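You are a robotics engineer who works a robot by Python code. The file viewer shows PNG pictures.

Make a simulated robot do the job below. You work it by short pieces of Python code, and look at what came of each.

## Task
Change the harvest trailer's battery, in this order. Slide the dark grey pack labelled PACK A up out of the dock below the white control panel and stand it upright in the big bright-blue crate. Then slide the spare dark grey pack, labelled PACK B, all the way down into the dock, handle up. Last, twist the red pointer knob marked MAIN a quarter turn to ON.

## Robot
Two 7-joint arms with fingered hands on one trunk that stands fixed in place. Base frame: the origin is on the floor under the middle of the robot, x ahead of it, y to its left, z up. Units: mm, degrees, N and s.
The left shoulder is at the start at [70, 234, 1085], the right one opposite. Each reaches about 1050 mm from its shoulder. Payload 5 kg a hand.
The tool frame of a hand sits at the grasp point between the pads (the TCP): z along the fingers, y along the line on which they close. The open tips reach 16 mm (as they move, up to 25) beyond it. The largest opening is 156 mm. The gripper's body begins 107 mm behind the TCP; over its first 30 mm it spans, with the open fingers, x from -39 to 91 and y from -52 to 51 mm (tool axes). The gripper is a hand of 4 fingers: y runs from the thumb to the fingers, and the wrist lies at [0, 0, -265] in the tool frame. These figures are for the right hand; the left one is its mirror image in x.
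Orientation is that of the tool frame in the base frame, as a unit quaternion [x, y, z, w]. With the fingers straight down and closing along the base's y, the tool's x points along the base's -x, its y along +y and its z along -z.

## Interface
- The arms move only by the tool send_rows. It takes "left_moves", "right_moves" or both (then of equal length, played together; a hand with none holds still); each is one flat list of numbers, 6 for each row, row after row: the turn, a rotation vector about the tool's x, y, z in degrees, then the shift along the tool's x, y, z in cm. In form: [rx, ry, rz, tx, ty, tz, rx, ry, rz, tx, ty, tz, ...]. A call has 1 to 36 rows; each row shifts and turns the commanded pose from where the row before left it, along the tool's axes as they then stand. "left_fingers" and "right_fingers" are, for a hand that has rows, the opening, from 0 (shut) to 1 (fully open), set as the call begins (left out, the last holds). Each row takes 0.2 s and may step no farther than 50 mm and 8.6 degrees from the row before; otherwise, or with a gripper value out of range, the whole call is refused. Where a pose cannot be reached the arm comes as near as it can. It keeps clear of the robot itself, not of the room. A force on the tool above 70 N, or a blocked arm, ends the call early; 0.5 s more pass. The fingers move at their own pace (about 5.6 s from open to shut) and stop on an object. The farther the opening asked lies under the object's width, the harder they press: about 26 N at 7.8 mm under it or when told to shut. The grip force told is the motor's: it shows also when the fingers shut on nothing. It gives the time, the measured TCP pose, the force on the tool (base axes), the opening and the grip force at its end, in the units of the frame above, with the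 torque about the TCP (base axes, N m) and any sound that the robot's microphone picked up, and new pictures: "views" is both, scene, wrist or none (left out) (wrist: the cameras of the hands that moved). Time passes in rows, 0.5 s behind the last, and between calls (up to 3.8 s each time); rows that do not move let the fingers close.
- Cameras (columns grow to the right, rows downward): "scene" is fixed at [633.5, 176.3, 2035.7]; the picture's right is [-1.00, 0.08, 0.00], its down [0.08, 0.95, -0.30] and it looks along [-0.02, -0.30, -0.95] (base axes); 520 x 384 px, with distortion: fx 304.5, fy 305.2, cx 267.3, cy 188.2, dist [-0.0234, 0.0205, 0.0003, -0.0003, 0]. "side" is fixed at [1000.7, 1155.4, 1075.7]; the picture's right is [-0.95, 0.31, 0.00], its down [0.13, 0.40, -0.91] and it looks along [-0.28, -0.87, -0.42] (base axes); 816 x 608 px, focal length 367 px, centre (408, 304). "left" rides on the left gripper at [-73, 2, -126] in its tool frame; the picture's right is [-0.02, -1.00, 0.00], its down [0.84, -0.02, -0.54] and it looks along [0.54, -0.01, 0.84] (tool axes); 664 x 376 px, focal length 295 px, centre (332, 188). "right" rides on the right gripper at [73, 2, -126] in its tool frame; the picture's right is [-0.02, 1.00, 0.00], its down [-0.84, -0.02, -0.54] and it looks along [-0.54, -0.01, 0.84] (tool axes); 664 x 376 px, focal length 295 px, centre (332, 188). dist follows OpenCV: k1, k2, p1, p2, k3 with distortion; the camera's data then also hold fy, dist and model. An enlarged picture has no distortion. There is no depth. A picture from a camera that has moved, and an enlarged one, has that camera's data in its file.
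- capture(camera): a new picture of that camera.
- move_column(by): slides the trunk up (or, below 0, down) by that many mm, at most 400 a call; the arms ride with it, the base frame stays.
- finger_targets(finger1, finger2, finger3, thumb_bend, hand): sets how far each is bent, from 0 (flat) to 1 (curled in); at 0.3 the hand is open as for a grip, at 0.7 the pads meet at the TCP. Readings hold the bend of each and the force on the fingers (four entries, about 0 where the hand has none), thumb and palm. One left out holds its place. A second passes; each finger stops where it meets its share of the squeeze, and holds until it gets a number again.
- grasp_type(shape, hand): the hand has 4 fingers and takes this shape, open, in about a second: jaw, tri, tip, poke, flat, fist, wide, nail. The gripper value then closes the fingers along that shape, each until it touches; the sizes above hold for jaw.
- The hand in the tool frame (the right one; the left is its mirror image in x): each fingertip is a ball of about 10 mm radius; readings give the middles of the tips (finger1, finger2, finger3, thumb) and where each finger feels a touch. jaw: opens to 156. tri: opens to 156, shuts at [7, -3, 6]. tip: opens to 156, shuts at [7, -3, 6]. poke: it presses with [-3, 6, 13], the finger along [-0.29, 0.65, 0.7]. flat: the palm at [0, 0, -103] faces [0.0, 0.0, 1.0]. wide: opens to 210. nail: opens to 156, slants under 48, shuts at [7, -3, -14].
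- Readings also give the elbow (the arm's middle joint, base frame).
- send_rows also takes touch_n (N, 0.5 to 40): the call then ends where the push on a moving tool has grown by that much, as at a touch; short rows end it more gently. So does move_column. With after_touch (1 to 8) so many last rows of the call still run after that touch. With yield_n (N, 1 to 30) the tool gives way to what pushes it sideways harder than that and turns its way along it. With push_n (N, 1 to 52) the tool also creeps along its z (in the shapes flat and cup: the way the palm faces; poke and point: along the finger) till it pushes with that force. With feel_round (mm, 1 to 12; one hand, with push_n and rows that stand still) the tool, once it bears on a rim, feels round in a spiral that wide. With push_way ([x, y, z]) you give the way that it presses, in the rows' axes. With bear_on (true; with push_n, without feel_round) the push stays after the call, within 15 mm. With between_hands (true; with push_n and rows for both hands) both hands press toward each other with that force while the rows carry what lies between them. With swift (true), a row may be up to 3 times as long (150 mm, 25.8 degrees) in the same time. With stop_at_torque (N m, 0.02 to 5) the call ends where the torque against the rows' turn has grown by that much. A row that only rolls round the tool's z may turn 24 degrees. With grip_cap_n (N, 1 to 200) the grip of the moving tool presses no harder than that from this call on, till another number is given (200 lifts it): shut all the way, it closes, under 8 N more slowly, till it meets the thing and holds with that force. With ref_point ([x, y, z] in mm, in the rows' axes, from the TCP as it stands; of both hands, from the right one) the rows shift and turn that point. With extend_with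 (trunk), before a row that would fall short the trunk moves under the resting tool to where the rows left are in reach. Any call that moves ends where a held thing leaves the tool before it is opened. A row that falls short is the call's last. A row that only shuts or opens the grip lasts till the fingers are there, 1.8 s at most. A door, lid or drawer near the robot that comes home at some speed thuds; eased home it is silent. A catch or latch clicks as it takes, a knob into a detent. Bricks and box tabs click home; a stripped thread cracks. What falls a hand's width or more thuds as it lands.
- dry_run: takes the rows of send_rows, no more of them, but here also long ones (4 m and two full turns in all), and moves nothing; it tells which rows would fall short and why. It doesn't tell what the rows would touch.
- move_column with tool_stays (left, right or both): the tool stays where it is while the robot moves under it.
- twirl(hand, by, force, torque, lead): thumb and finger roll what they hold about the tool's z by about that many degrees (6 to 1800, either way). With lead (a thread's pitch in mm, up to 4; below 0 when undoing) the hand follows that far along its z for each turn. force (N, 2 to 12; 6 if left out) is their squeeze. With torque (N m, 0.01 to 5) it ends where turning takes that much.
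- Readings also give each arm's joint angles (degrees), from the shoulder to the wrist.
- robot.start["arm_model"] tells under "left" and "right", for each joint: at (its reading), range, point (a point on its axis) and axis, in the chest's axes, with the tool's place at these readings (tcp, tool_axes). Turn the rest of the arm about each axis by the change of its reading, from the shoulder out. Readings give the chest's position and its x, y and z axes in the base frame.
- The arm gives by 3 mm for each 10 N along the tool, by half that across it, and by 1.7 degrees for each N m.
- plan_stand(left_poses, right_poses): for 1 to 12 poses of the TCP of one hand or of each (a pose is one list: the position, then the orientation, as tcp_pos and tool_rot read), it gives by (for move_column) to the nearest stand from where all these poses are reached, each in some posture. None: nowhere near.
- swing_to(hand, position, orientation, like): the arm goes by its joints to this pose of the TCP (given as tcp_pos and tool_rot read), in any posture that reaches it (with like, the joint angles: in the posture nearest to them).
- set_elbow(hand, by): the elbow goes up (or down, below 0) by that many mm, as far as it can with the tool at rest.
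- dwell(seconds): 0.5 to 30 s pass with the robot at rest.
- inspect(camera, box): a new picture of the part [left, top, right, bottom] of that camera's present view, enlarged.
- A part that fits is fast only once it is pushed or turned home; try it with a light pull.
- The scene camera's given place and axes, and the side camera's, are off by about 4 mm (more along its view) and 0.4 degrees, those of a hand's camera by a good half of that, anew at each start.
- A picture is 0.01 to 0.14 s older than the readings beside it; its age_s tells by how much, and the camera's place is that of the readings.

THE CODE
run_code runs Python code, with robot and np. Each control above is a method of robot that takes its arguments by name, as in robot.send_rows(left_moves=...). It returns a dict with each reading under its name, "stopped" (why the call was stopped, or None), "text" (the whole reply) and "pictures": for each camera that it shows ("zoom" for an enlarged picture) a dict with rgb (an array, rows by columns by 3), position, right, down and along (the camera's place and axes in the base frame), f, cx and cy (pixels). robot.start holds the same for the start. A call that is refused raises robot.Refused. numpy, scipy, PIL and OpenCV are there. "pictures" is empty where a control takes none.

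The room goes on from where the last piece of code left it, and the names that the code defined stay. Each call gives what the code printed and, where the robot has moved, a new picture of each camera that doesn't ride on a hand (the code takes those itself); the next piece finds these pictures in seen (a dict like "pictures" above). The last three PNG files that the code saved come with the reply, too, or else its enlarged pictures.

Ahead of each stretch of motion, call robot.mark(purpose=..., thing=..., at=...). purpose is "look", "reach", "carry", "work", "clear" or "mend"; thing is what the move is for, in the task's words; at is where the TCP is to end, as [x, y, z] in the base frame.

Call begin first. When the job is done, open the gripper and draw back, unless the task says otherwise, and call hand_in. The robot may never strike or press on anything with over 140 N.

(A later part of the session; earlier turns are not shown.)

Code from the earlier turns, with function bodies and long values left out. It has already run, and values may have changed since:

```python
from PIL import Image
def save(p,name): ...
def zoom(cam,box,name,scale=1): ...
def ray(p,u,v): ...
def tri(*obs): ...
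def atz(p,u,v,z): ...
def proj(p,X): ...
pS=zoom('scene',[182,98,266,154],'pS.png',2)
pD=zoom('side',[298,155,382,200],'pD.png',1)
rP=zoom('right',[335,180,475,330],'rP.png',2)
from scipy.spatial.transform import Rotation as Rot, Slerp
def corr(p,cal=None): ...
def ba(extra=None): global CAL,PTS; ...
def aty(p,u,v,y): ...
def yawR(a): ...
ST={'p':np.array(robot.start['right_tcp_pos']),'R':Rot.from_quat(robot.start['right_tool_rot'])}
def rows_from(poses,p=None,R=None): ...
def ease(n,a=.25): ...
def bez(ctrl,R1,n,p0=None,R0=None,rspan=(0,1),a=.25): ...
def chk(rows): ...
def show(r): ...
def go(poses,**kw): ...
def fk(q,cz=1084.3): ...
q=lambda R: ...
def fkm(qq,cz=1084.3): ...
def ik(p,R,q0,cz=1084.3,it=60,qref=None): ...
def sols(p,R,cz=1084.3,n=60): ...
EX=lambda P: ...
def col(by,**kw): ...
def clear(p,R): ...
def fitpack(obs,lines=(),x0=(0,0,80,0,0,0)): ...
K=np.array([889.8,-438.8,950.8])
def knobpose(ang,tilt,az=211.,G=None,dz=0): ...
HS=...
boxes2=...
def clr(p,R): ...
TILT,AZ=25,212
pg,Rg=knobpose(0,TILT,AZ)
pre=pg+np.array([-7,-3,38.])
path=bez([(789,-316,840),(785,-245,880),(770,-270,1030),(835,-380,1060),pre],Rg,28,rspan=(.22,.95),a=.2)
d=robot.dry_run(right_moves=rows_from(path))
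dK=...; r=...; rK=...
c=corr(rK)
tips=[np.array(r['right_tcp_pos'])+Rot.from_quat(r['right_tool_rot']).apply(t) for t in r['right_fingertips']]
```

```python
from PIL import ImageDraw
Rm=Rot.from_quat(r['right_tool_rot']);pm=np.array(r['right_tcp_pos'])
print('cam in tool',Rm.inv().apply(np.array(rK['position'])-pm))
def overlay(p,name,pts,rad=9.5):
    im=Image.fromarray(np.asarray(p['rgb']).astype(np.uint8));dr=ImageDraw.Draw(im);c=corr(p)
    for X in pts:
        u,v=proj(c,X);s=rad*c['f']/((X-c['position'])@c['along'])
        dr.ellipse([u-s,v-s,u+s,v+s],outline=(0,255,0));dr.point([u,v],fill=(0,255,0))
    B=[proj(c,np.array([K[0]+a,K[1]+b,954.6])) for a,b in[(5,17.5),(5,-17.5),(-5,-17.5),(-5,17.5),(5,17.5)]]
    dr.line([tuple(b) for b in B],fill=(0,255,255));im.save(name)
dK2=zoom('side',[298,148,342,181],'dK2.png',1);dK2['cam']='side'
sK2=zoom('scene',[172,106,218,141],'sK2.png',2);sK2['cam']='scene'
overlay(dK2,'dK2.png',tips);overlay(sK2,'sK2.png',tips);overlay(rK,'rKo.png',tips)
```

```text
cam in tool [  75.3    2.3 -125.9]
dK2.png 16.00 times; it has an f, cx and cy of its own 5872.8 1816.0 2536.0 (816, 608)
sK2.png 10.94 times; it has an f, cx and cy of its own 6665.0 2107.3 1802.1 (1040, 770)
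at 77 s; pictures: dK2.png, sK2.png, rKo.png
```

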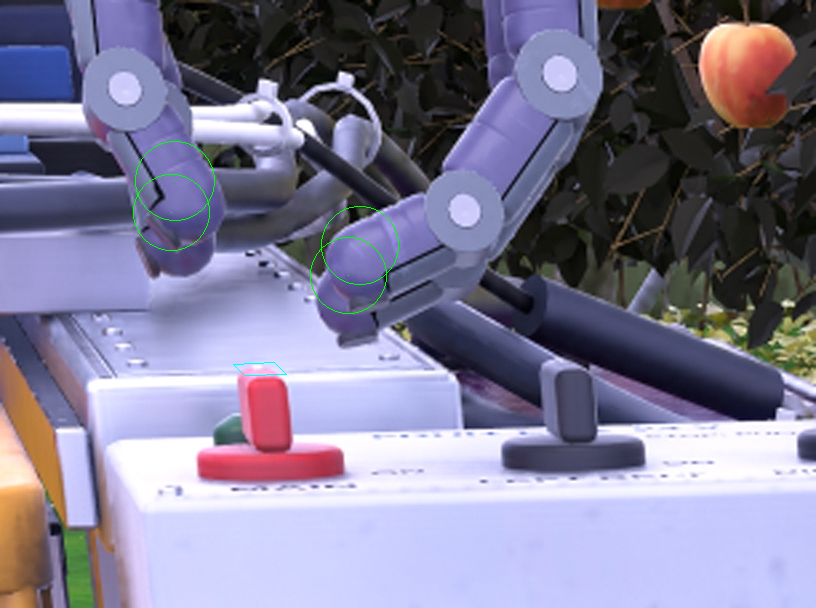

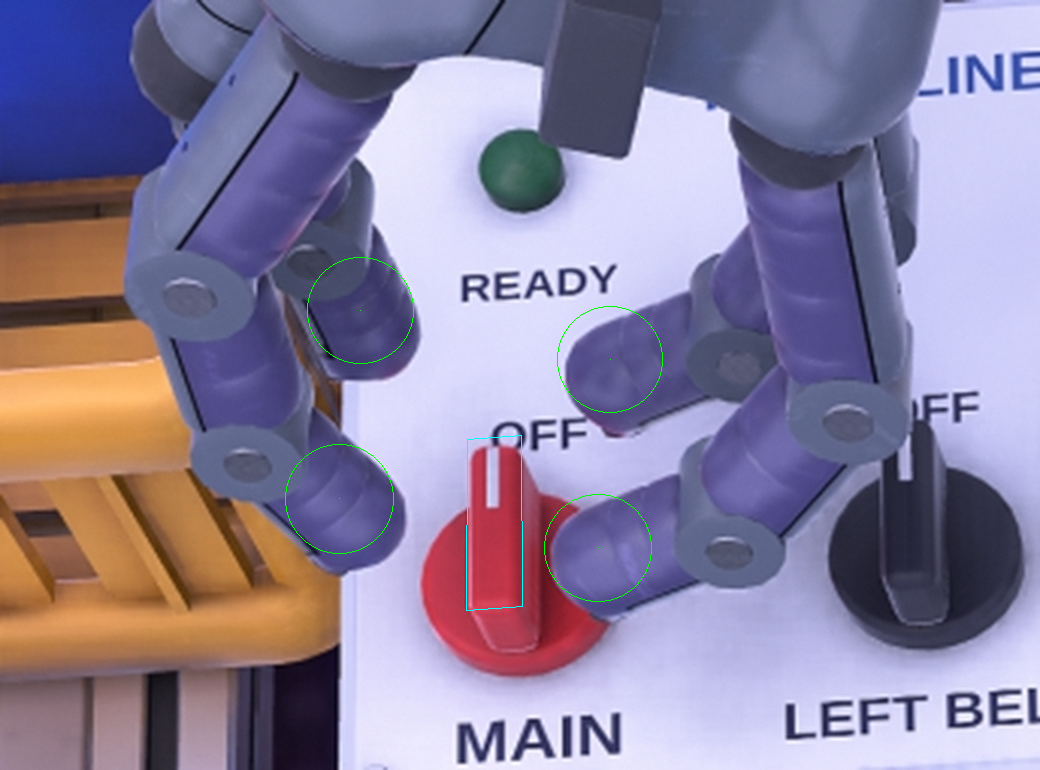

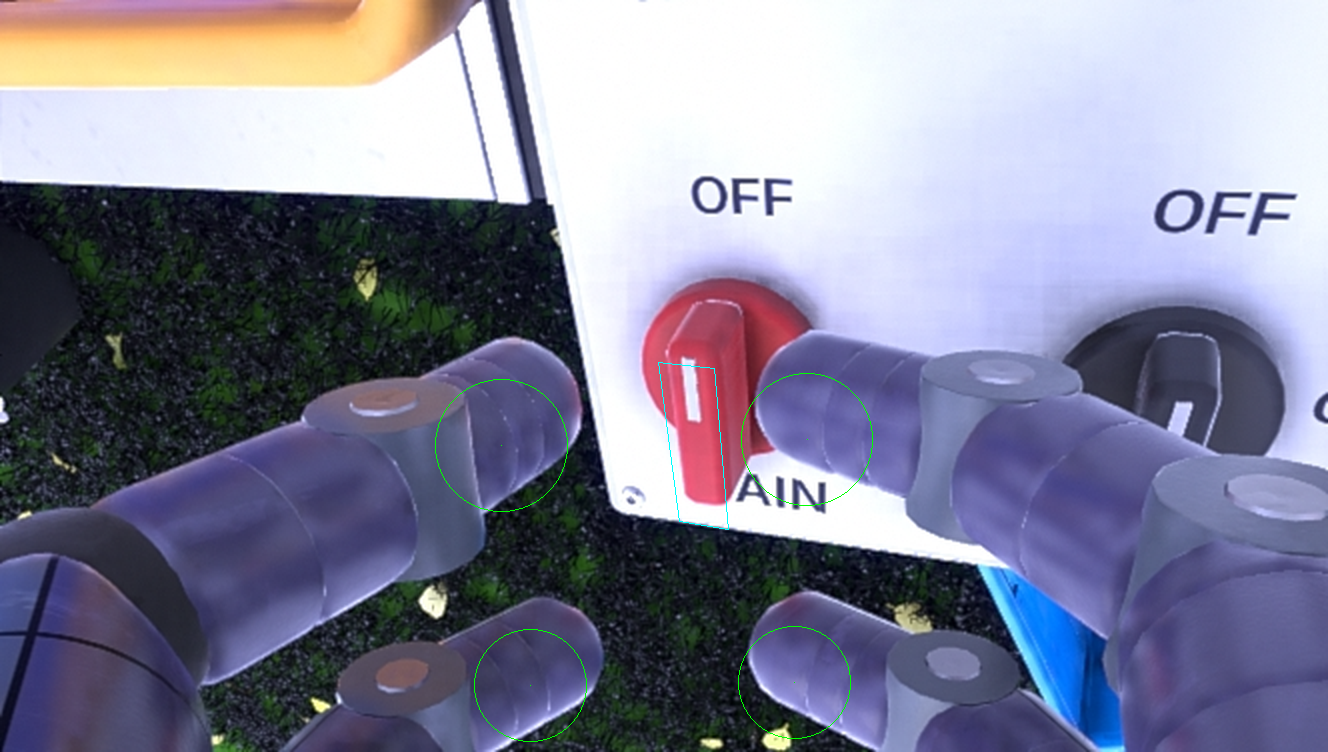

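```python
a,b,h=corr(dK2),corr(sK2),corr(rK)
V=[((353,302),(616,374),(820,398)),((363,263),(603,562),(798,642)),((187,208),(355,517),(555,646)),((180,240),(371,332),(518,403))]
off=[]
for (u,v,w),X in zip(V,tips):
    Y,e=tri((a,*u),(b,*v));Y3,e3=tri((a,*u),(b,*v),(h,*w));off.append(Y-X);print(Y,e,Y-X,'tool',Rm.inv().apply(Y-pm),'3cam',Y3-X,e3)
print(np.mean(off,0))
for u,v in [((124,89),(248,465)),((464,211),(729,552)),((559,73),(848,423))]:
    Y,e=tri((a,*u),(b,*v));print('pin',Y,e,Rm.inv().apply(Y-pm))
print('blade ends',atz(b,494,444,953.5),atz(b,495,606,953.5),'disc',atz(b,519,578,935))
```

```text
[ 864.1 -459.4  968.4] [0.4 0.4] [-0.1 -0.5 -6.3] tool [23.8 24.1 11.7] 3cam [-0.1 -1.7 -7. ] [0.8 0.8 0.7]
[ 864.4 -414.9  980.1] [0.1 0.1] [-0.1  0.8 -3.9] tool [-22.2  23.8  10.9] 3cam [ 0.4 -1.6 -5.7] [1.8 1.2 1.6]
[ 904.7 -419.7  993.3] [0.5 0.5] [-1.7  0.6 -6. ] tool [-20.9 -18.8  12.3] 3cam [-1.5 -1.  -7.2] [1.2 1.  1. ]
[ 904.6 -462.2  983.6] [0.5 0.5] [-0.8  0.9 -6.2] tool [ 22.7 -19.2  11.7] 3cam [-0.3 -1.2 -7.3] [1.4 1.2 1.3]
[-0.7  0.5 -5.6]
pin [ 916.3 -415.9 1020.2] [0.3 0.3] [-31.1 -38.6  -7.2]
pin [ 839.6 -408.7  991.8] [0.2 0.2] [-30.9  43.5  -7.1]
pin [ 813.  -415.  1022.3] [0.1 0.1] [-31.8  57.2 -45.7]
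blade ends [ 890.2 -455.5  953.5] [ 890.  -422.3  953.5] disc [ 889.9 -437.9  935. ]
at 77 s; pictures: none, as the robot has not moved
```

```python
pgc=ST['p']+[5.5,0.3,-30.3]
robot.mark(purpose='reach',thing='red pointer knob marked MAIN',at=[float(a) for a in pgc])
r=go(bez([ST['p']+[5,0.3,-10],pgc],Rg,9),right_fingers=0.09,touch_n=5)
def kn(tag):
    global dKx,sKx,rKx
    dKx=zoom('side',[298,148,342,181],f'dK{tag}.png',1);dKx['cam']='side'
    sKx=zoom('scene',[172,109,218,144],f'sK{tag}.png',2);sKx['cam']='scene'
    rKx=zoom('right',[182,65,482,235],f'rK{tag}.png',2);rKx['cam']='right'
kn('3')
```

```text
rows 9 max turn 0.0 max step 4.3
t: 79.2
right_tcp_pos: [887.1, -443.6, 965.2]
right_tool_rot: [-0.676, 0.705, -0.043, 0.21]
right_contact_force: [-1.2, -2.1, 1.8]
right_ft_torque: [-0.07, 0.03, 0.02]
right_grip_width: 13.8
right_grip_force: 0.1
right_shape: jaw
right_bend: [0.67, 0.67, 0.67, 0.66]
right_finger forces: [2.9, 0.0, 0.0, 0.0, 0.0, 0.0]
right_fingertips: [[22.1, 15.8, 6.7], [-21.7, 16.8, 5.5], [-22.3, -16.2, 7.2], [21.4, -17.5, 6.2]]
right_touch: [[16.3, 13.7, 17.3], -, -, -]
right_joint angles: [93.0, 30.4, -82.4, 9.9, -78.8, 79.2, -19.4]
right_elbow: [388.5, -382.5, 1157.1]
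right joints allow a turn about the tool's z of: [190.0, -150.0]
trunk travel left (down, up): [-521.0, 419.0]
chest position: [0.5, -0.7, 1134.7]
chest axes: [[1.0, -0.0001, 0.0], [0.0001, 1.0, 0.0003], [0.0, -0.0003, 1.0]]
stopped in row 9 (right hand): the force on the tool changed by as much as was asked; the commanded pose now lies on the row's line, as far along as the tool got
cmd [ 887.1 -443.6  965.2]
dK3.png 16.00 times; it has an f, cx and cy of its own 5872.8 1816.0 2536.0 (816, 608)
sK3.png 10.94 times; it has an f, cx and cy of its own 6665.0 2106.3 1736.9 (1040, 770)
rK3.png 2.21 times; it has an f, cx and cy of its own 1305.8 664.5 544.5 (1328, 752)
at 79 s; pictures: scene, side, dK3.png, sK3.png, rK3.png
```

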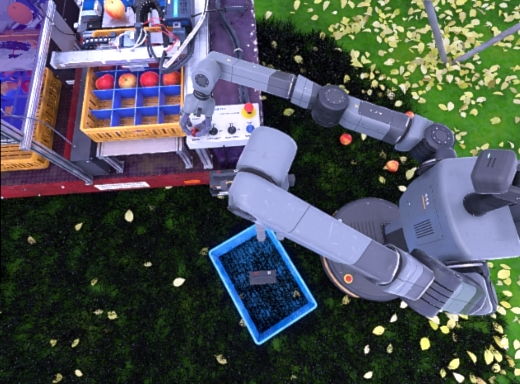

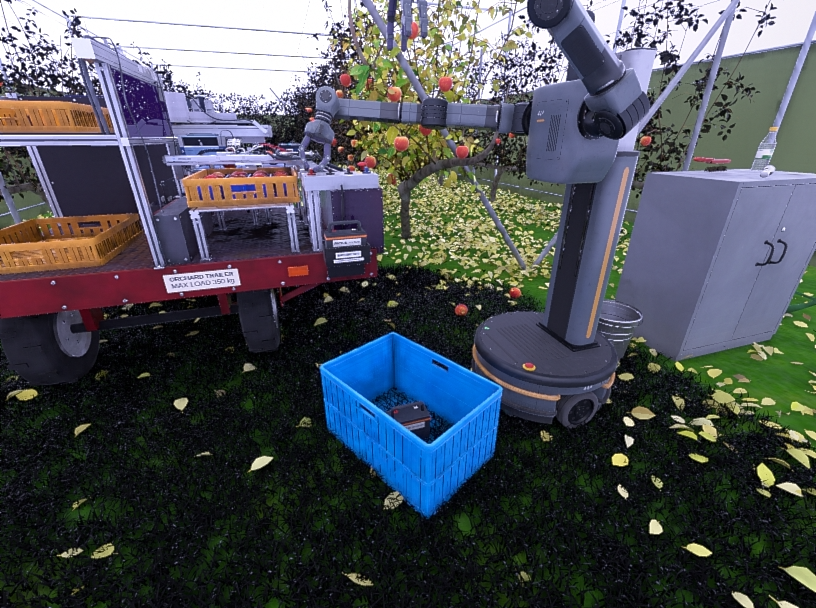

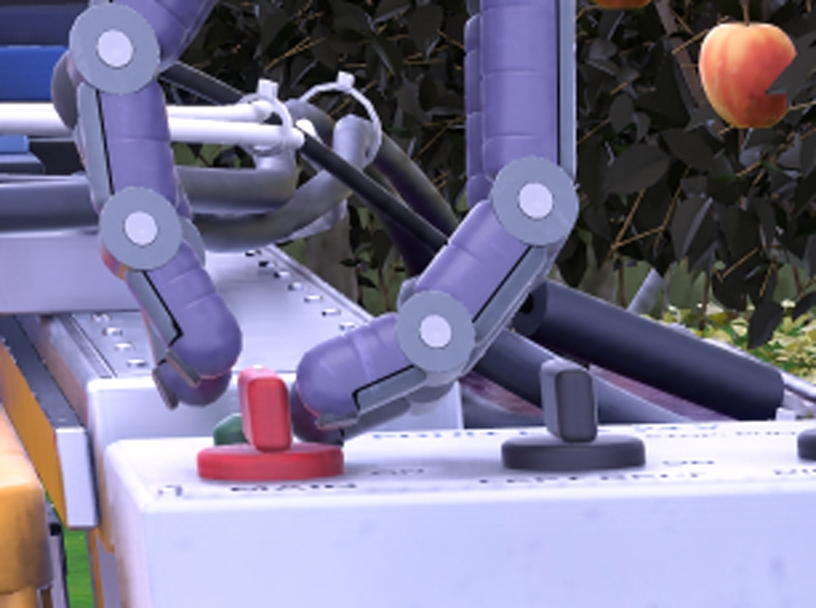

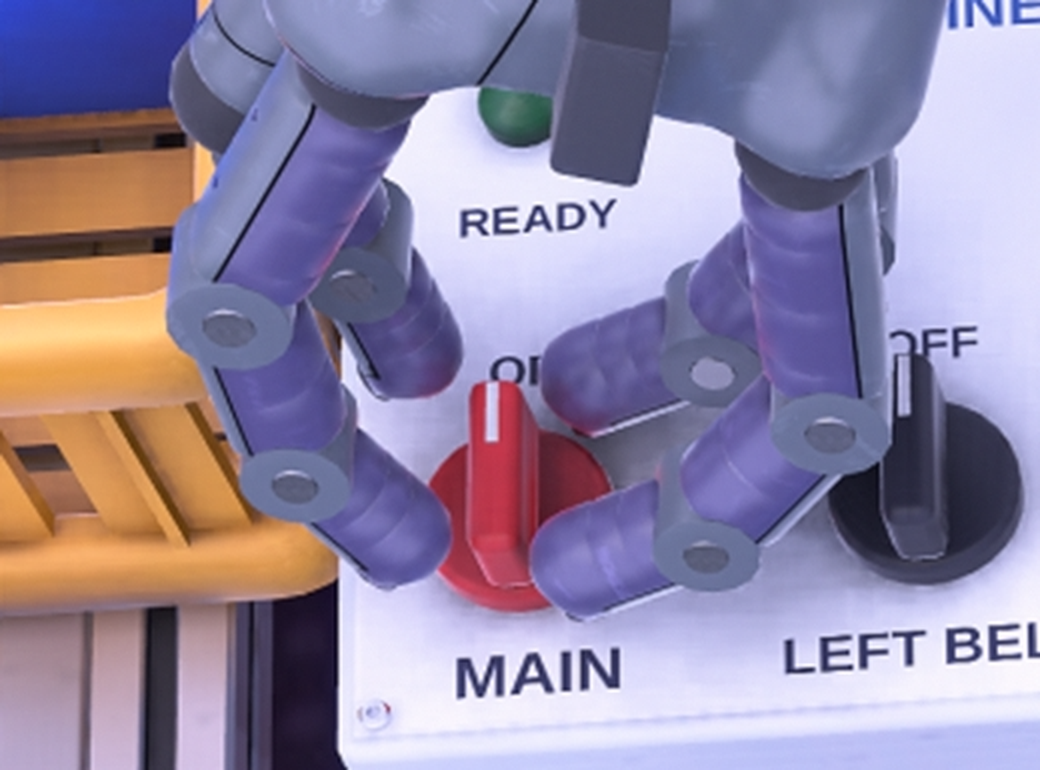

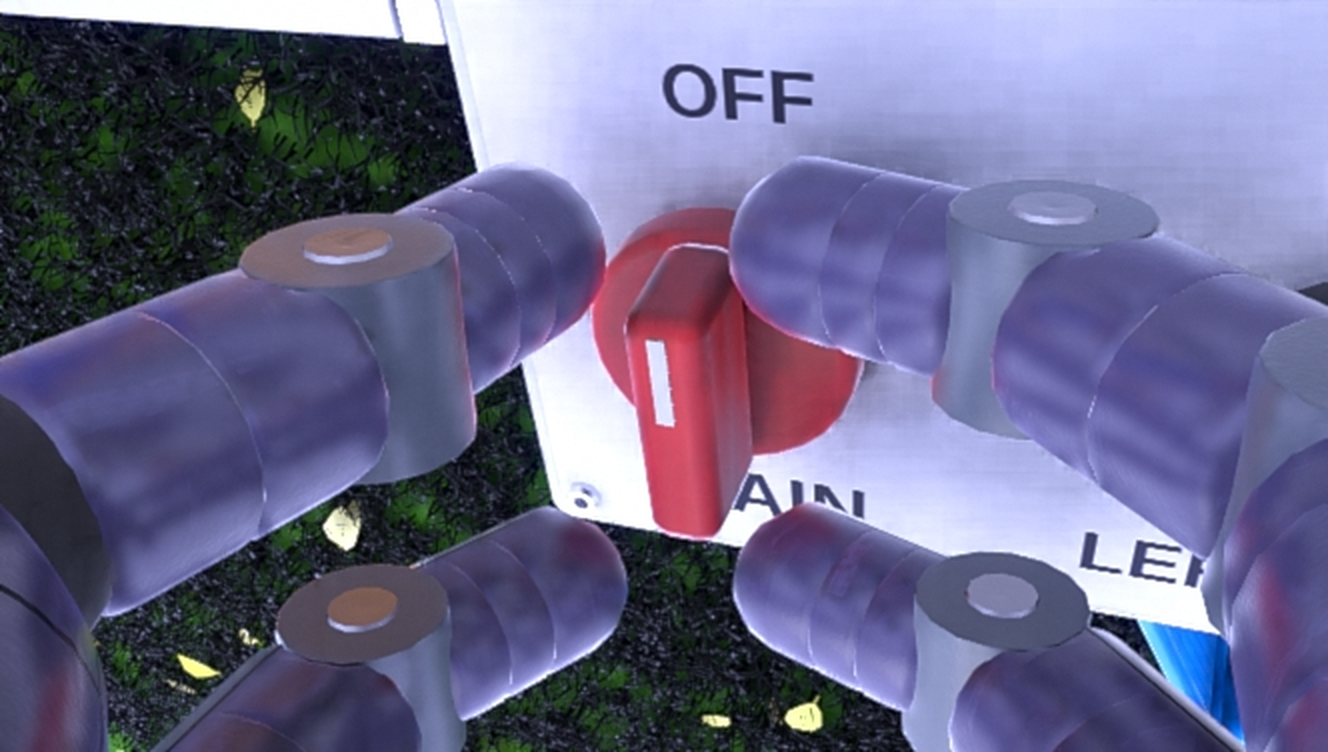

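```python
a,b=corr(dKx),corr(sKx)
T=[]
for u,v in [((322,410),(590,375)),((333,378),(582,556)),((205,340),(399,533)),((196,369),(413,348))]:
    Y,e=tri((a,*u),(b,*v));T.append(Y);print(Y,e)
print(np.mean(T,0))
Rm=Rot.from_quat(r['right_tool_rot']);pm=np.array(r['right_tcp_pos'])
print('touch',pm+Rm.apply([16.3,13.7,17.3]))
```

```text
[ 874.3 -461.   942.8] [0.4 0.4]
[ 874.  -417.9  953.7] [0. 0.]
[ 904.1 -419.7  963.3] [0.7 0.7]
[ 904.3 -462.9  953.3] [0.6 0.6]
[ 889.2 -440.4  953.3]
touch [ 880.5 -454.4  940.9]
at 79 s; pictures: none, as the robot has not moved
```

```python
ST['p']=pgc+[0,0,1.];ST['R']=Rg
bias=np.mean(T,0)-(ST['p']+Rg.apply([0,0,8]));print('bias',bias)
KC=np.array([890.0,-438.9])
def kpose(ang,a,b,zf=945.0):
    a,b=np.radians([a,b]);xt=np.array([0,-np.cos(b),-np.sin(b)]);yt=np.cos(a)*np.array([-1,0,0])+np.sin(a)*np.array([0,np.sin(b),-np.cos(b)])
    R=Rot.from_euler('z',ang,degrees=True)*Rot.from_matrix(np.array([xt,yt,np.cross(xt,yt)]).T)
    C=np.array([KC[0],KC[1],zf+22*np.sin(b)+12.5*np.sin(a)*np.cos(b)])
    return C-bias-R.apply([0,0,8]),R
def sched(s): return (-90*s, np.interp(s,[0,.5,1],[20,15.5,11]), np.interp(s,[0,.5,1],[5,9.5,16.3]))
wd=lambda p,R:np.linalg.norm(p-R.apply([0,0,265])-[69.9,-233.3,1134.7]).round(1)
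print('now',wd(ST['p'],Rg),(kpose(0,21,13)[1].inv()*Rg).as_rotvec(degrees=True))
for s in np.linspace(0,1,7):
    p,R=kpose(*sched(s));print(np.round(sched(s),1),p,wd(p,R),[(p+bias+R.apply(t))[2].round(1) for t in ([22,12.5,8],[-22,12.5,8],[-22,-12.5,8],[22,-12.5,8])])
seat=[kpose(0,21-1*s,13.6-8.6*s,944+s) for s in ease(5)]
turn=[kpose(*sched(s)) for s in ease(20)]
print([p for p,_ in seat]);chk(rows_from(seat+turn))
print(robot.dry_run(right_moves=rows_from(seat+turn))['text'])
```

```text
bias [ 0.1  0.7 -4.4]
now 773.0 [ 0.  -0.8  0.3]
[-0. 20.  5.] [ 887.1 -440.2  963.1] 765.5 [np.float64(945.0), np.float64(948.8), np.float64(957.4), np.float64(953.5)]
[-15.   18.5   6.5] [ 887.2 -439.7  963.4] 763.0 [np.float64(945.0), np.float64(950.0), np.float64(957.9), np.float64(952.9)]
[-30.  17.   8.] [ 887.3 -439.3  963.7] 763.1 [np.float64(945.0), np.float64(951.1), np.float64(958.4), np.float64(952.2)]
[-45.   15.5   9.5] [ 887.4 -439.   963.9] 764.9 [np.float64(945.0), np.float64(952.3), np.float64(958.9), np.float64(951.6)]
[-60.   14.   11.8] [ 887.5 -438.7  964.5] 765.2 [np.float64(945.0), np.float64(954.0), np.float64(959.9), np.float64(950.9)]
[-75.   12.5  14. ] [ 887.6 -438.4  965. ] 764.9 [np.float64(945.0), np.float64(955.7), np.float64(960.9), np.float64(950.2)]
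[-90.   11.   16.3] [ 887.7 -438.   965.4] 764.8 [np.float64(945.0), np.float64(957.3), np.float64(961.9), np.float64(949.6)]
[array([ 887. , -441.2,  964.9]), array([ 887. , -440.9,  964.4]), array([ 887.1, -440.6,  963.9]), array([ 887.1, -440.4,  963.4]), array([ 887.1, -440.2,  963.1])]
rows 25 max turn 5.6 max step 1.9
every row is in reach
right fingertips at the last pose, as now bent (base frame): [[870.0, -423.0, 950.0], [913.0, -423.0, 962.0], [911.0, -455.0, 967.0], [869.0, -455.0, 956.0]]
at 79 s; pictures: scene, side
```

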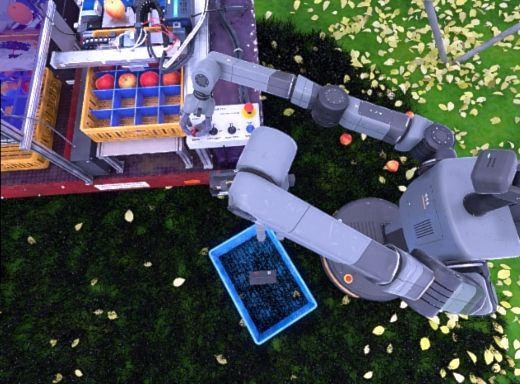

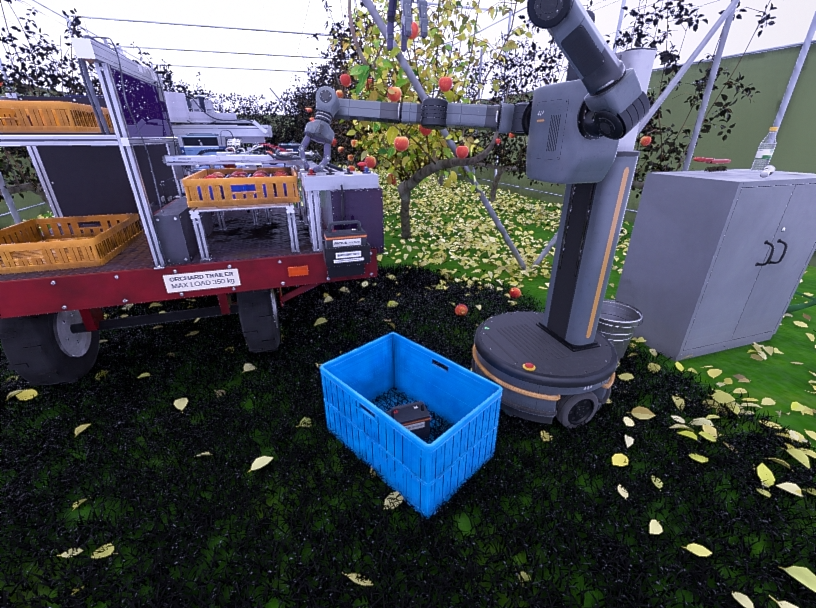

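```python
def sched(s): return (-90*s, np.interp(s,[0,.5,1],[19,14.7,11]), np.interp(s,[0,.5,1],[5.5,9.5,15.6]))
seat=[kpose(0,21-2*s,13.6-8.1*s,944+s) for s in ease(5)]
robot.mark(purpose='reach',thing='red pointer knob marked MAIN',at=[float(a) for a in seat[-1][0]])
r=go(seat)
if not r['stopped'] and np.linalg.norm(r['right_contact_force'])<12:
    r=go([(ST['p'],ST['R'])]*2,right_fingers=0.0,grip_cap_n=16)
kn('4')
```

```text
rows 5 max turn 2.1 max step 1.9
t: 80.7
right_tcp_pos: [888.5, -440.1, 963.7]
right_tool_rot: [-0.691, 0.703, -0.082, 0.15]
right_contact_force: [-0.2, 0.0, 0.1]
right_ft_torque: [0.04, 0.02, 0.06]
right_grip_width: 13.7
right_grip_force: 0.0
right_shape: jaw
right_bend: [0.65, 0.67, 0.67, 0.66]
right_finger forces: [0.1, 0.1, 0.0, 0.0, 0.0, 0.1]
right_fingertips: [[22.1, 17.9, 7.2], [-21.7, 16.8, 5.5], [-22.3, -16.2, 7.2], [21.4, -17.5, 6.2]]
right_joint angles: [94.7, 29.2, -86.9, 12.5, -83.8, 78.7, -16.3]
right_elbow: [391.7, -375.8, 1165.0]
right joints allow a turn about the tool's z of: [190.0, -150.0]
trunk travel left (down, up): [-521.0, 419.0]
chest position: [0.4, -0.7, 1134.7]
chest axes: [[1.0, 0.0003, 0.0], [-0.0003, 1.0, 0.0003], [0.0, -0.0003, 1.0]]
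cmd [ 887.3 -440.3  963.1]
rows 2 max turn 0.0 max step 0.0
t: 82.2
right_tcp_pos: [887.2, -440.9, 961.8]
right_tool_rot: [-0.691, 0.704, -0.081, 0.147]
right_contact_force: [-2.1, -2.2, 0.1]
right_mean force: [-1.49, -2.17, 0.38]
right_ft_torque: [-0.09, 0.16, -0.04]
right_grip_width: 0.0
right_grip_force: 16.2
right_shape: jaw
right_bend: [0.69, 0.7, 0.69, 0.72]
right_finger forces: [20.3, 15.7, 19.7, 0.0, 11.7, 0.0]
right_fingertips: [[22.4, 11.1, 6.9], [-22.0, 10.8, 5.8], [-21.7, -10.7, 6.8], [22.8, -3.2, 4.2]]
right_touch: [[18.7, 7.9, 15.4], [-18.6, 5.5, 7.8], [-18.7, -5.9, 5.8], [19.4, -1.2, 4.3]]
right_joint angles: [94.8, 29.1, -87.0, 12.5, -84.0, 79.0, -16.2]
right_elbow: [391.7, -375.8, 1165.0]
right joints allow a turn about the tool's z of: [190.0, -150.0]
trunk travel left (down, up): [-521.0, 419.0]
chest position: [0.5, -1.0, 1134.7]
chest axes: [[1.0, -0.0001, 0.0], [0.0001, 1.0, 0.0006], [0.0, -0.0006, 1.0]]
cmd [ 887.3 -440.3  963.1]
dK4.png 16.00 times; it has an f, cx and cy of its own 5872.8 1816.0 2536.0 (816, 608)
sK4.png 10.94 times; it has an f, cx and cy of its own 6665.0 2106.3 1736.9 (1040, 770)
rK4.png 2.21 times; it has an f, cx and cy of its own 1305.8 664.5 544.5 (1328, 752)
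at 82 s; pictures: scene, side, dK4.png, sK4.png, rK4.png
```

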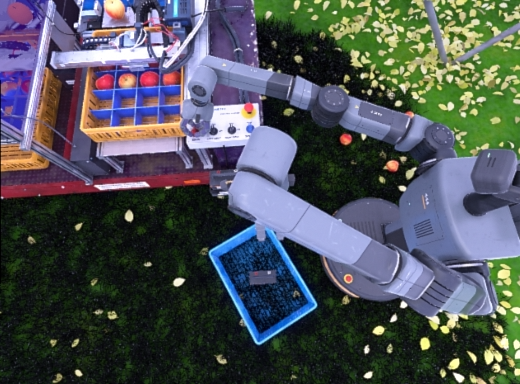

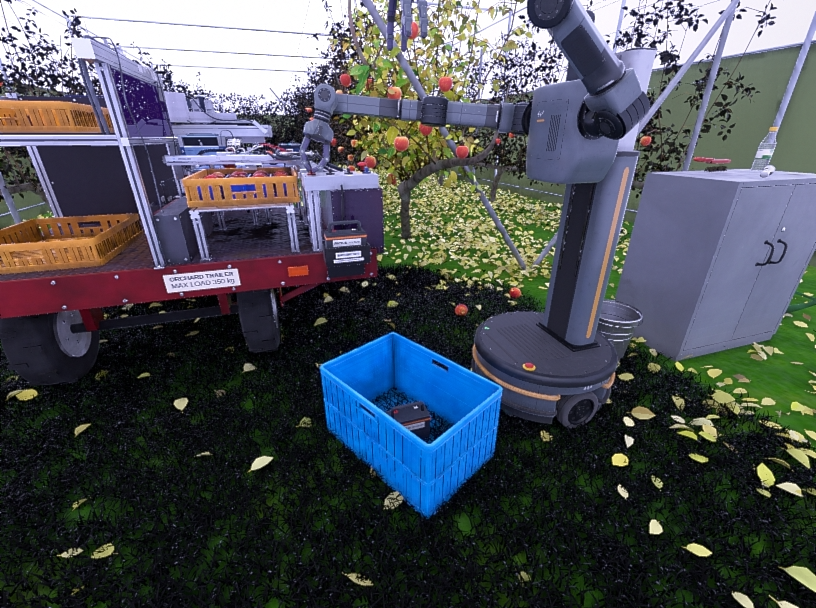

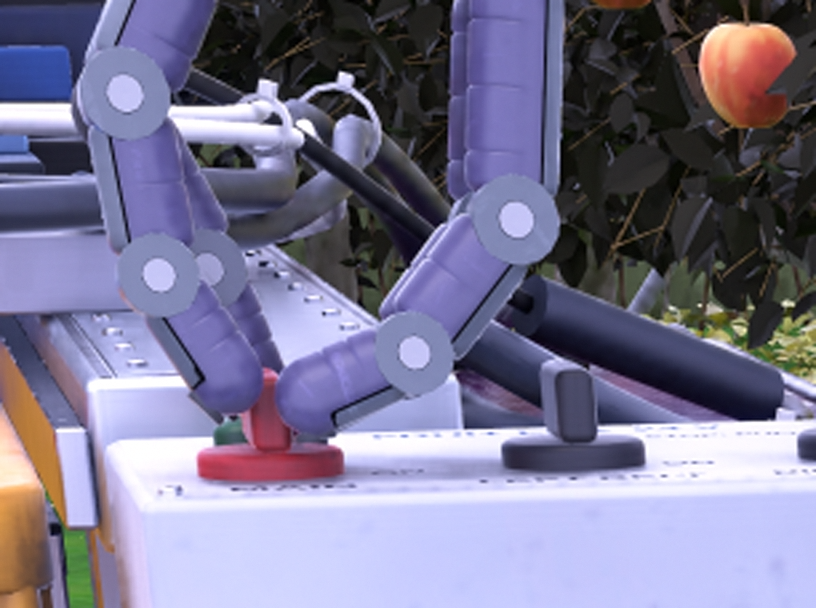

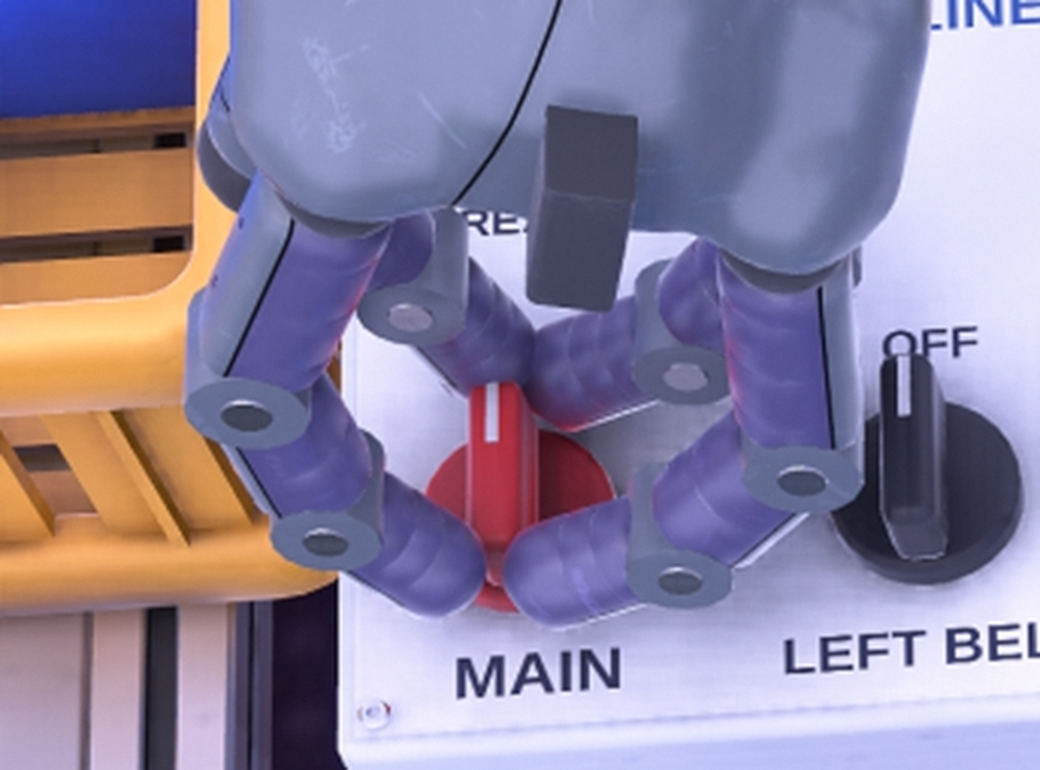

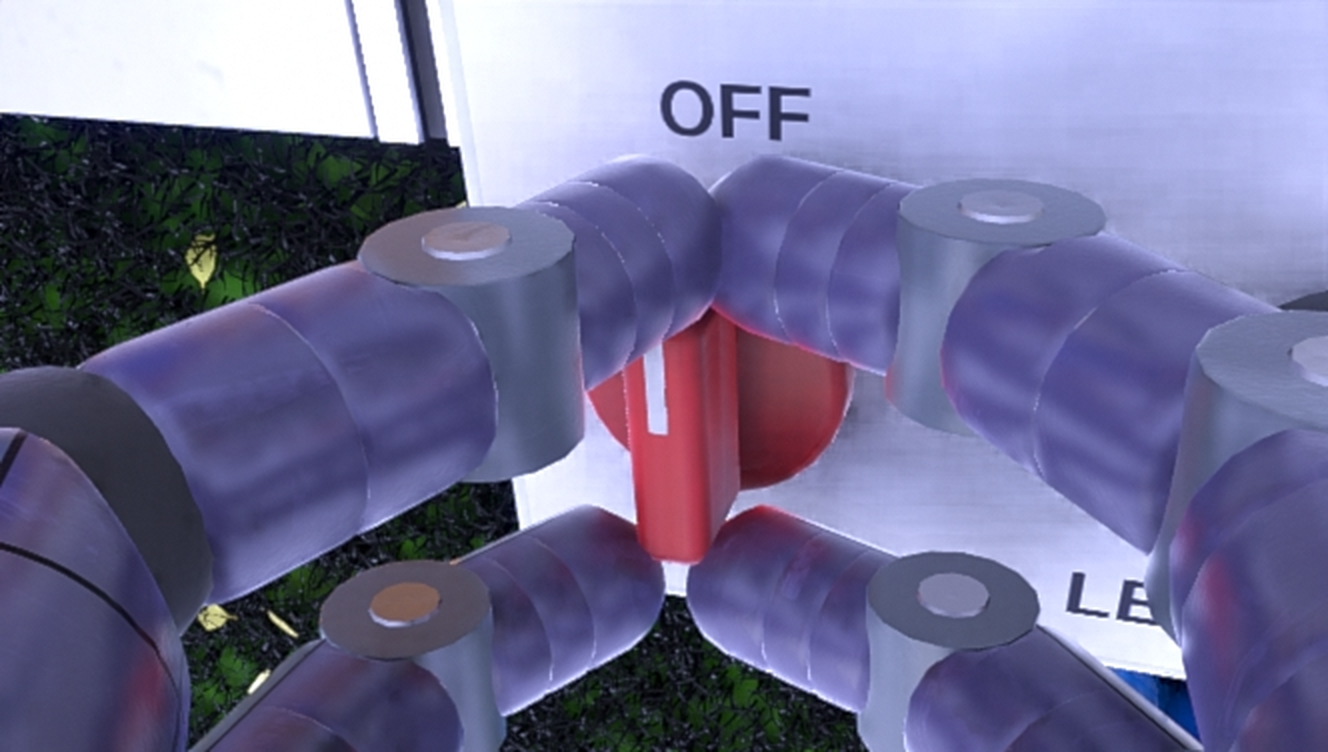

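```python
def sched(s): return (-90*s, np.interp(s,[0,.5,1],[19,19,18.5]), np.interp(s,[0,.5,.7,.85,1],[5.5,5.5,7.6,10.4,13.5]))
for s in np.linspace(0,1,11): print(np.round(sched(s),1),wd(*kpose(*sched(s))))
turn=[kpose(*sched(s)) for s in ease(22)]
d=robot.dry_run(right_moves=rows_from(turn));print(d['text'])
if 'every row' in d['text']:
    robot.mark(purpose='work',thing='red pointer knob marked MAIN',at=[float(a) for a in turn[-1][0]])
    r=go(turn)
    kn('5')
```

```text
[-0.  19.   5.5] 770.6
[-9.  19.   5.5] 763.9
[-18.   19.    5.5] 759.4
[-27.   19.    5.5] 757.4
[-36.   19.    5.5] 757.9
[-45.   19.    5.5] 760.9
[-54.   18.9   6.6] 763.5
[-63.   18.8   7.6] 767.1
[-72.   18.7   9.5] 768.6
[-81.   18.6  11.4] 770.3
[-90.   18.5  13.5] 772.6
every row is in reach
right fingertips at the last pose, as now bent (base frame): [[870.0, -429.0, 950.0], [913.0, -429.0, 961.0], [912.0, -449.0, 967.0], [868.0, -441.0, 957.0]]
rows 22 max turn 5.2 max step 0.4
t: 87.1
right_tcp_pos: [889.3, -438.0, 963.4]
right_tool_rot: [0.018, 0.98, -0.163, 0.11]
right_contact_force: [-1.7, -4.1, -1.1]
right_ft_torque: [-0.07, 0.18, -0.03]
right_grip_width: 0.0
right_grip_force: 15.8
right_shape: jaw
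right_bend: [0.71, 0.7, 0.72, 0.71]
right_finger forces: [0.1, 0.1, 0.0, 0.0, 20.0, 0.1]
right_fingertips: [[22.1, 6.8, 5.6], [-22.0, 10.8, 5.8], [-21.5, -4.4, 4.5], [23.8, -5.6, 5.9]]
right_touch: [-, -, -, [20.3, -1.4, 5.1]]
right_joint angles: [97.8, 18.7, -98.5, 9.3, -99.5, 80.8, 83.2]
right_elbow: [409.5, -314.2, 1175.7]
right joints allow a turn about the tool's z of: [90.0, -250.0]
trunk travel left (down, up): [-521.0, 419.0]
chest position: [1.0, -0.6, 1134.7]
chest axes: [[1.0, -0.0002, -0.0006], [0.0002, 1.0, 0.0002], [0.0006, -0.0002, 1.0]]
cmd [ 888.1 -437.   965.8]
dK5.png 16.00 times; it has an f, cx and cy of its own 5872.8 1816.0 2536.0 (816, 608)
sK5.png 10.94 times; it has an f, cx and cy of its own 6665.0 2106.3 1736.9 (1040, 770)
rK5.png 2.21 times; it has an f, cx and cy of its own 1305.8 664.5 544.5 (1328, 752)
at 87 s; pictures: scene, side, dK5.png, sK5.png, rK5.png
```

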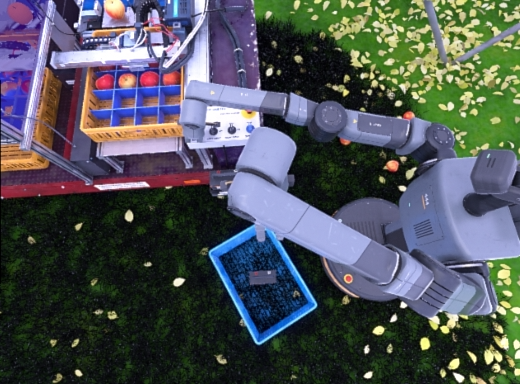

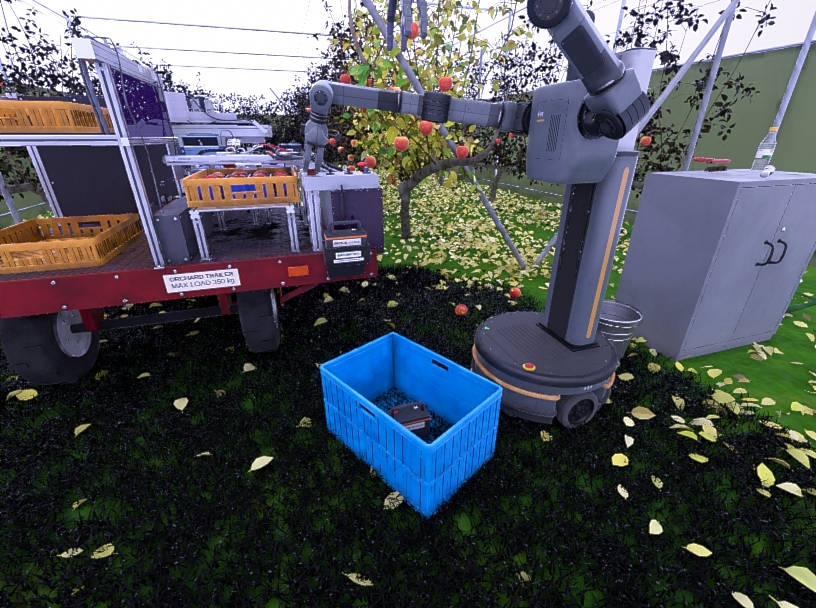

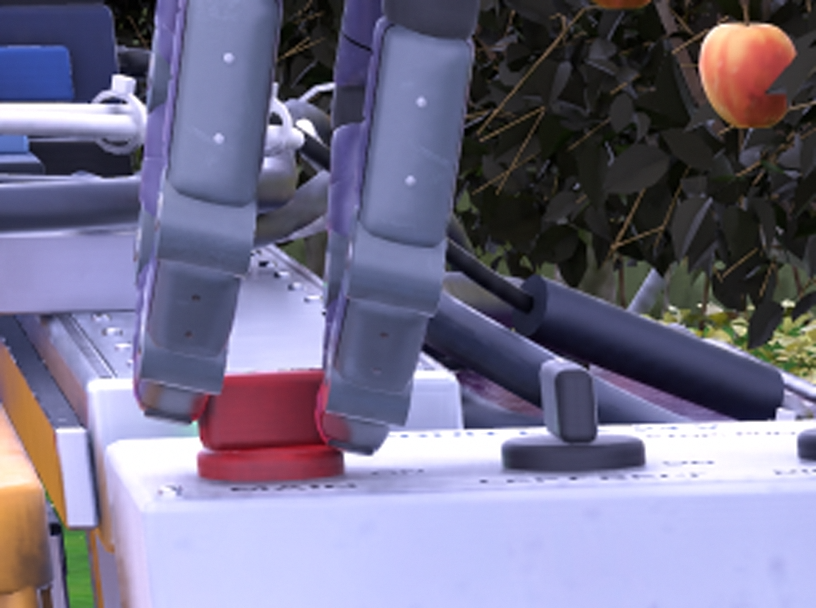

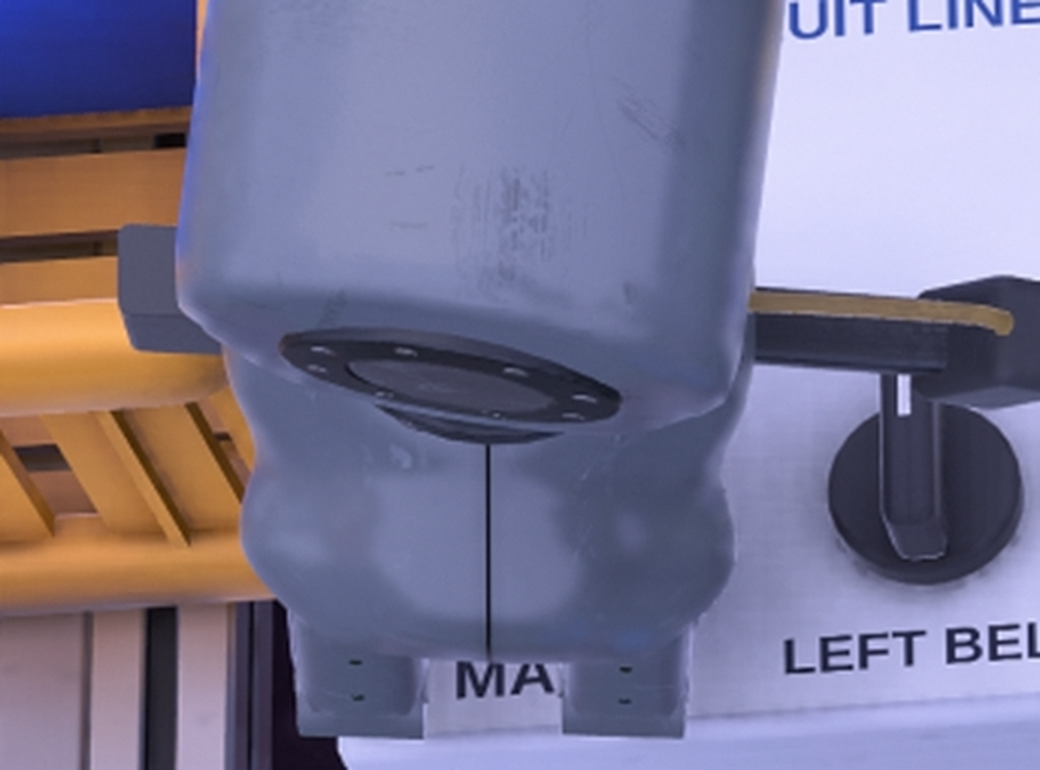

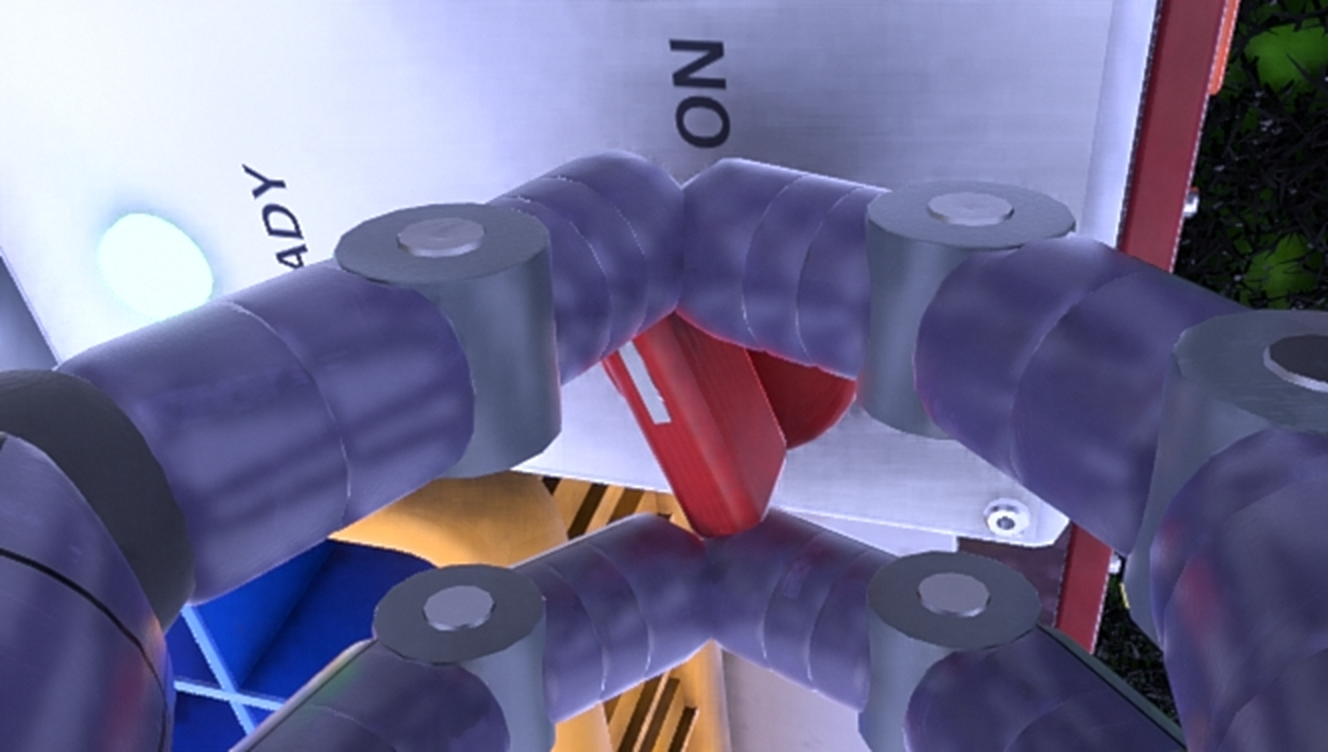

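```python
c=corr(rKx)
def ang2(c,u,v,z):
    A=atz(c,*u,z);B=atz(c,*v,z);d=B-A;return A,B,np.degrees(np.arctan2(d[1],d[0])).round(1)
print('white',ang2(c,(662,423),(626,347),954.6))
print('left edge',ang2(c,(690,520),(612,358),953.5))
print('panel edge',ang2(c,(540,473),(660,489),928))
def sch2(s): return (-90-22*s, np.interp(s,[0,1],[18.5,0]), np.interp(s,[0,.5,1],[13.5,16.8,17.3]))
for s in np.linspace(0,1,7):
    p,R=kpose(*sch2(s));print(np.round(sch2(s),1),p,wd(p,R),[float((p+bias+R.apply(t))[2].round(1)) for t in ([22,7,8],[-22,11,8],[-22,-5,8],[22,-6,8])])
```

```text
white (array([ 886.6, -440.4,  954.6]), array([ 876.2, -443.6,  954.6]), np.float64(-163.4))
left edge (array([ 903.1, -438.8,  953.5]), array([ 878.9, -446. ,  953.5]), np.float64(-163.6))
panel edge (array([ 924.4, -473.1,  928. ]), array([ 924. , -453.3,  928. ]), np.float64(91.2))
[-90.   18.5  13.5] [ 888.1 -437.   965.8] 772.6 [946.7, 955.7, 960.7, 950.7]
[-93.7  15.4  14.6] [ 888.1 -437.3  965.6] 773.4 [946.4, 956.5, 960.6, 949.8]
[-97.3  12.3  15.7] [ 888.  -437.6  965.5] 772.7 [946.1, 957.2, 960.5, 948.8]
[-101.     9.2   16.8] [ 887.9 -437.9  965.3] 770.6 [945.8, 957.9, 960.4, 947.8]
[-104.7    6.2   17. ] [ 887.8 -438.2  964.7] 771.5 [945.6, 958.0, 959.6, 946.9]
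[-108.3    3.1   17.1] [ 887.8 -438.4  964.2] 771.2 [945.3, 958.0, 958.9, 946.0]
[-112.     0.    17.3] [ 887.7 -438.7  963.6] 769.5 [945.0, 958.1, 958.1, 945.0]
at 87 s; pictures: none, as the robot has not moved
```

```python
def sch2(s): return (-90-19*s, np.interp(s,[0,1],[18.5,7]), np.interp(s,[0,.5,1],[13.5,16.3,17.5]))
t2=[]
for s in ease(9):
    p,R=kpose(*sch2(s),zf=945-1.0*s);t2.append((p+np.array([.6*min(1,3*s),0,0]),R));print(wd(*t2[-1]),end=' ')
d=robot.dry_run(right_moves=rows_from(t2));print(d['text'])
if 'every row' in d['text']:
    robot.mark(purpose='work',thing='red pointer knob marked MAIN',at=[float(a) for a in t2[-1][0]])
    r=go(t2,stop_at_torque=0.5)
    kn('6')
```

```text
772.9 773.4 773.6 773.1 773.1 773.5 773.5 773.2 773.0 every row is in reach
right fingertips at the last pose, as now bent (base frame): [[874.0, -426.0, 950.0], [915.0, -436.0, 963.0], [909.0, -449.0, 966.0], [867.0, -437.0, 952.0]]
rows 9 max turn 2.8 max step 0.3
t: 89.4
right_tcp_pos: [888.7, -439.0, 967.6]
right_tool_rot: [0.173, 0.972, -0.086, 0.137]
right_contact_force: [-5.6, -2.4, 2.1]
right_ft_torque: [-0.03, 0.09, 0.04]
right_grip_width: 0.0
right_grip_force: 15.5
right_shape: jaw
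right_bend: [0.71, 0.7, 0.73, 0.71]
right_finger forces: [0.1, 0.0, 0.0, 0.0, 0.1, 0.0]
right_fingertips: [[22.6, 6.5, 4.8], [-22.0, 10.8, 5.8], [-22.0, -2.8, 4.8], [24.6, -7.1, 5.0]]
right_joint angles: [97.5, 21.4, -95.1, 10.1, -96.0, 80.5, 99.0]
right_elbow: [405.2, -331.2, 1176.2]
right joints allow a turn about the tool's z of: [70.0, -270.0]
trunk travel left (down, up): [-521.0, 419.0]
chest position: [-1.4, -0.6, 1135.9]
chest axes: [[1.0, -0.0001, 0.001], [0.0001, 1.0, 0.0007], [-0.001, -0.0007, 1.0]]
heard: click
cmd [ 888.5 -437.9  964.1]
dK6.png 16.00 times; it has an f, cx and cy of its own 5872.8 1816.0 2536.0 (816, 608)
sK6.png 10.94 times; it has an f, cx and cy of its own 6665.0 2106.3 1736.9 (1040, 770)
rK6.png 2.21 times; it has an f, cx and cy of its own 1305.8 664.5 544.5 (1328, 752)
at 89 s; pictures: scene, side, dK6.png, sK6.png, rK6.png
```

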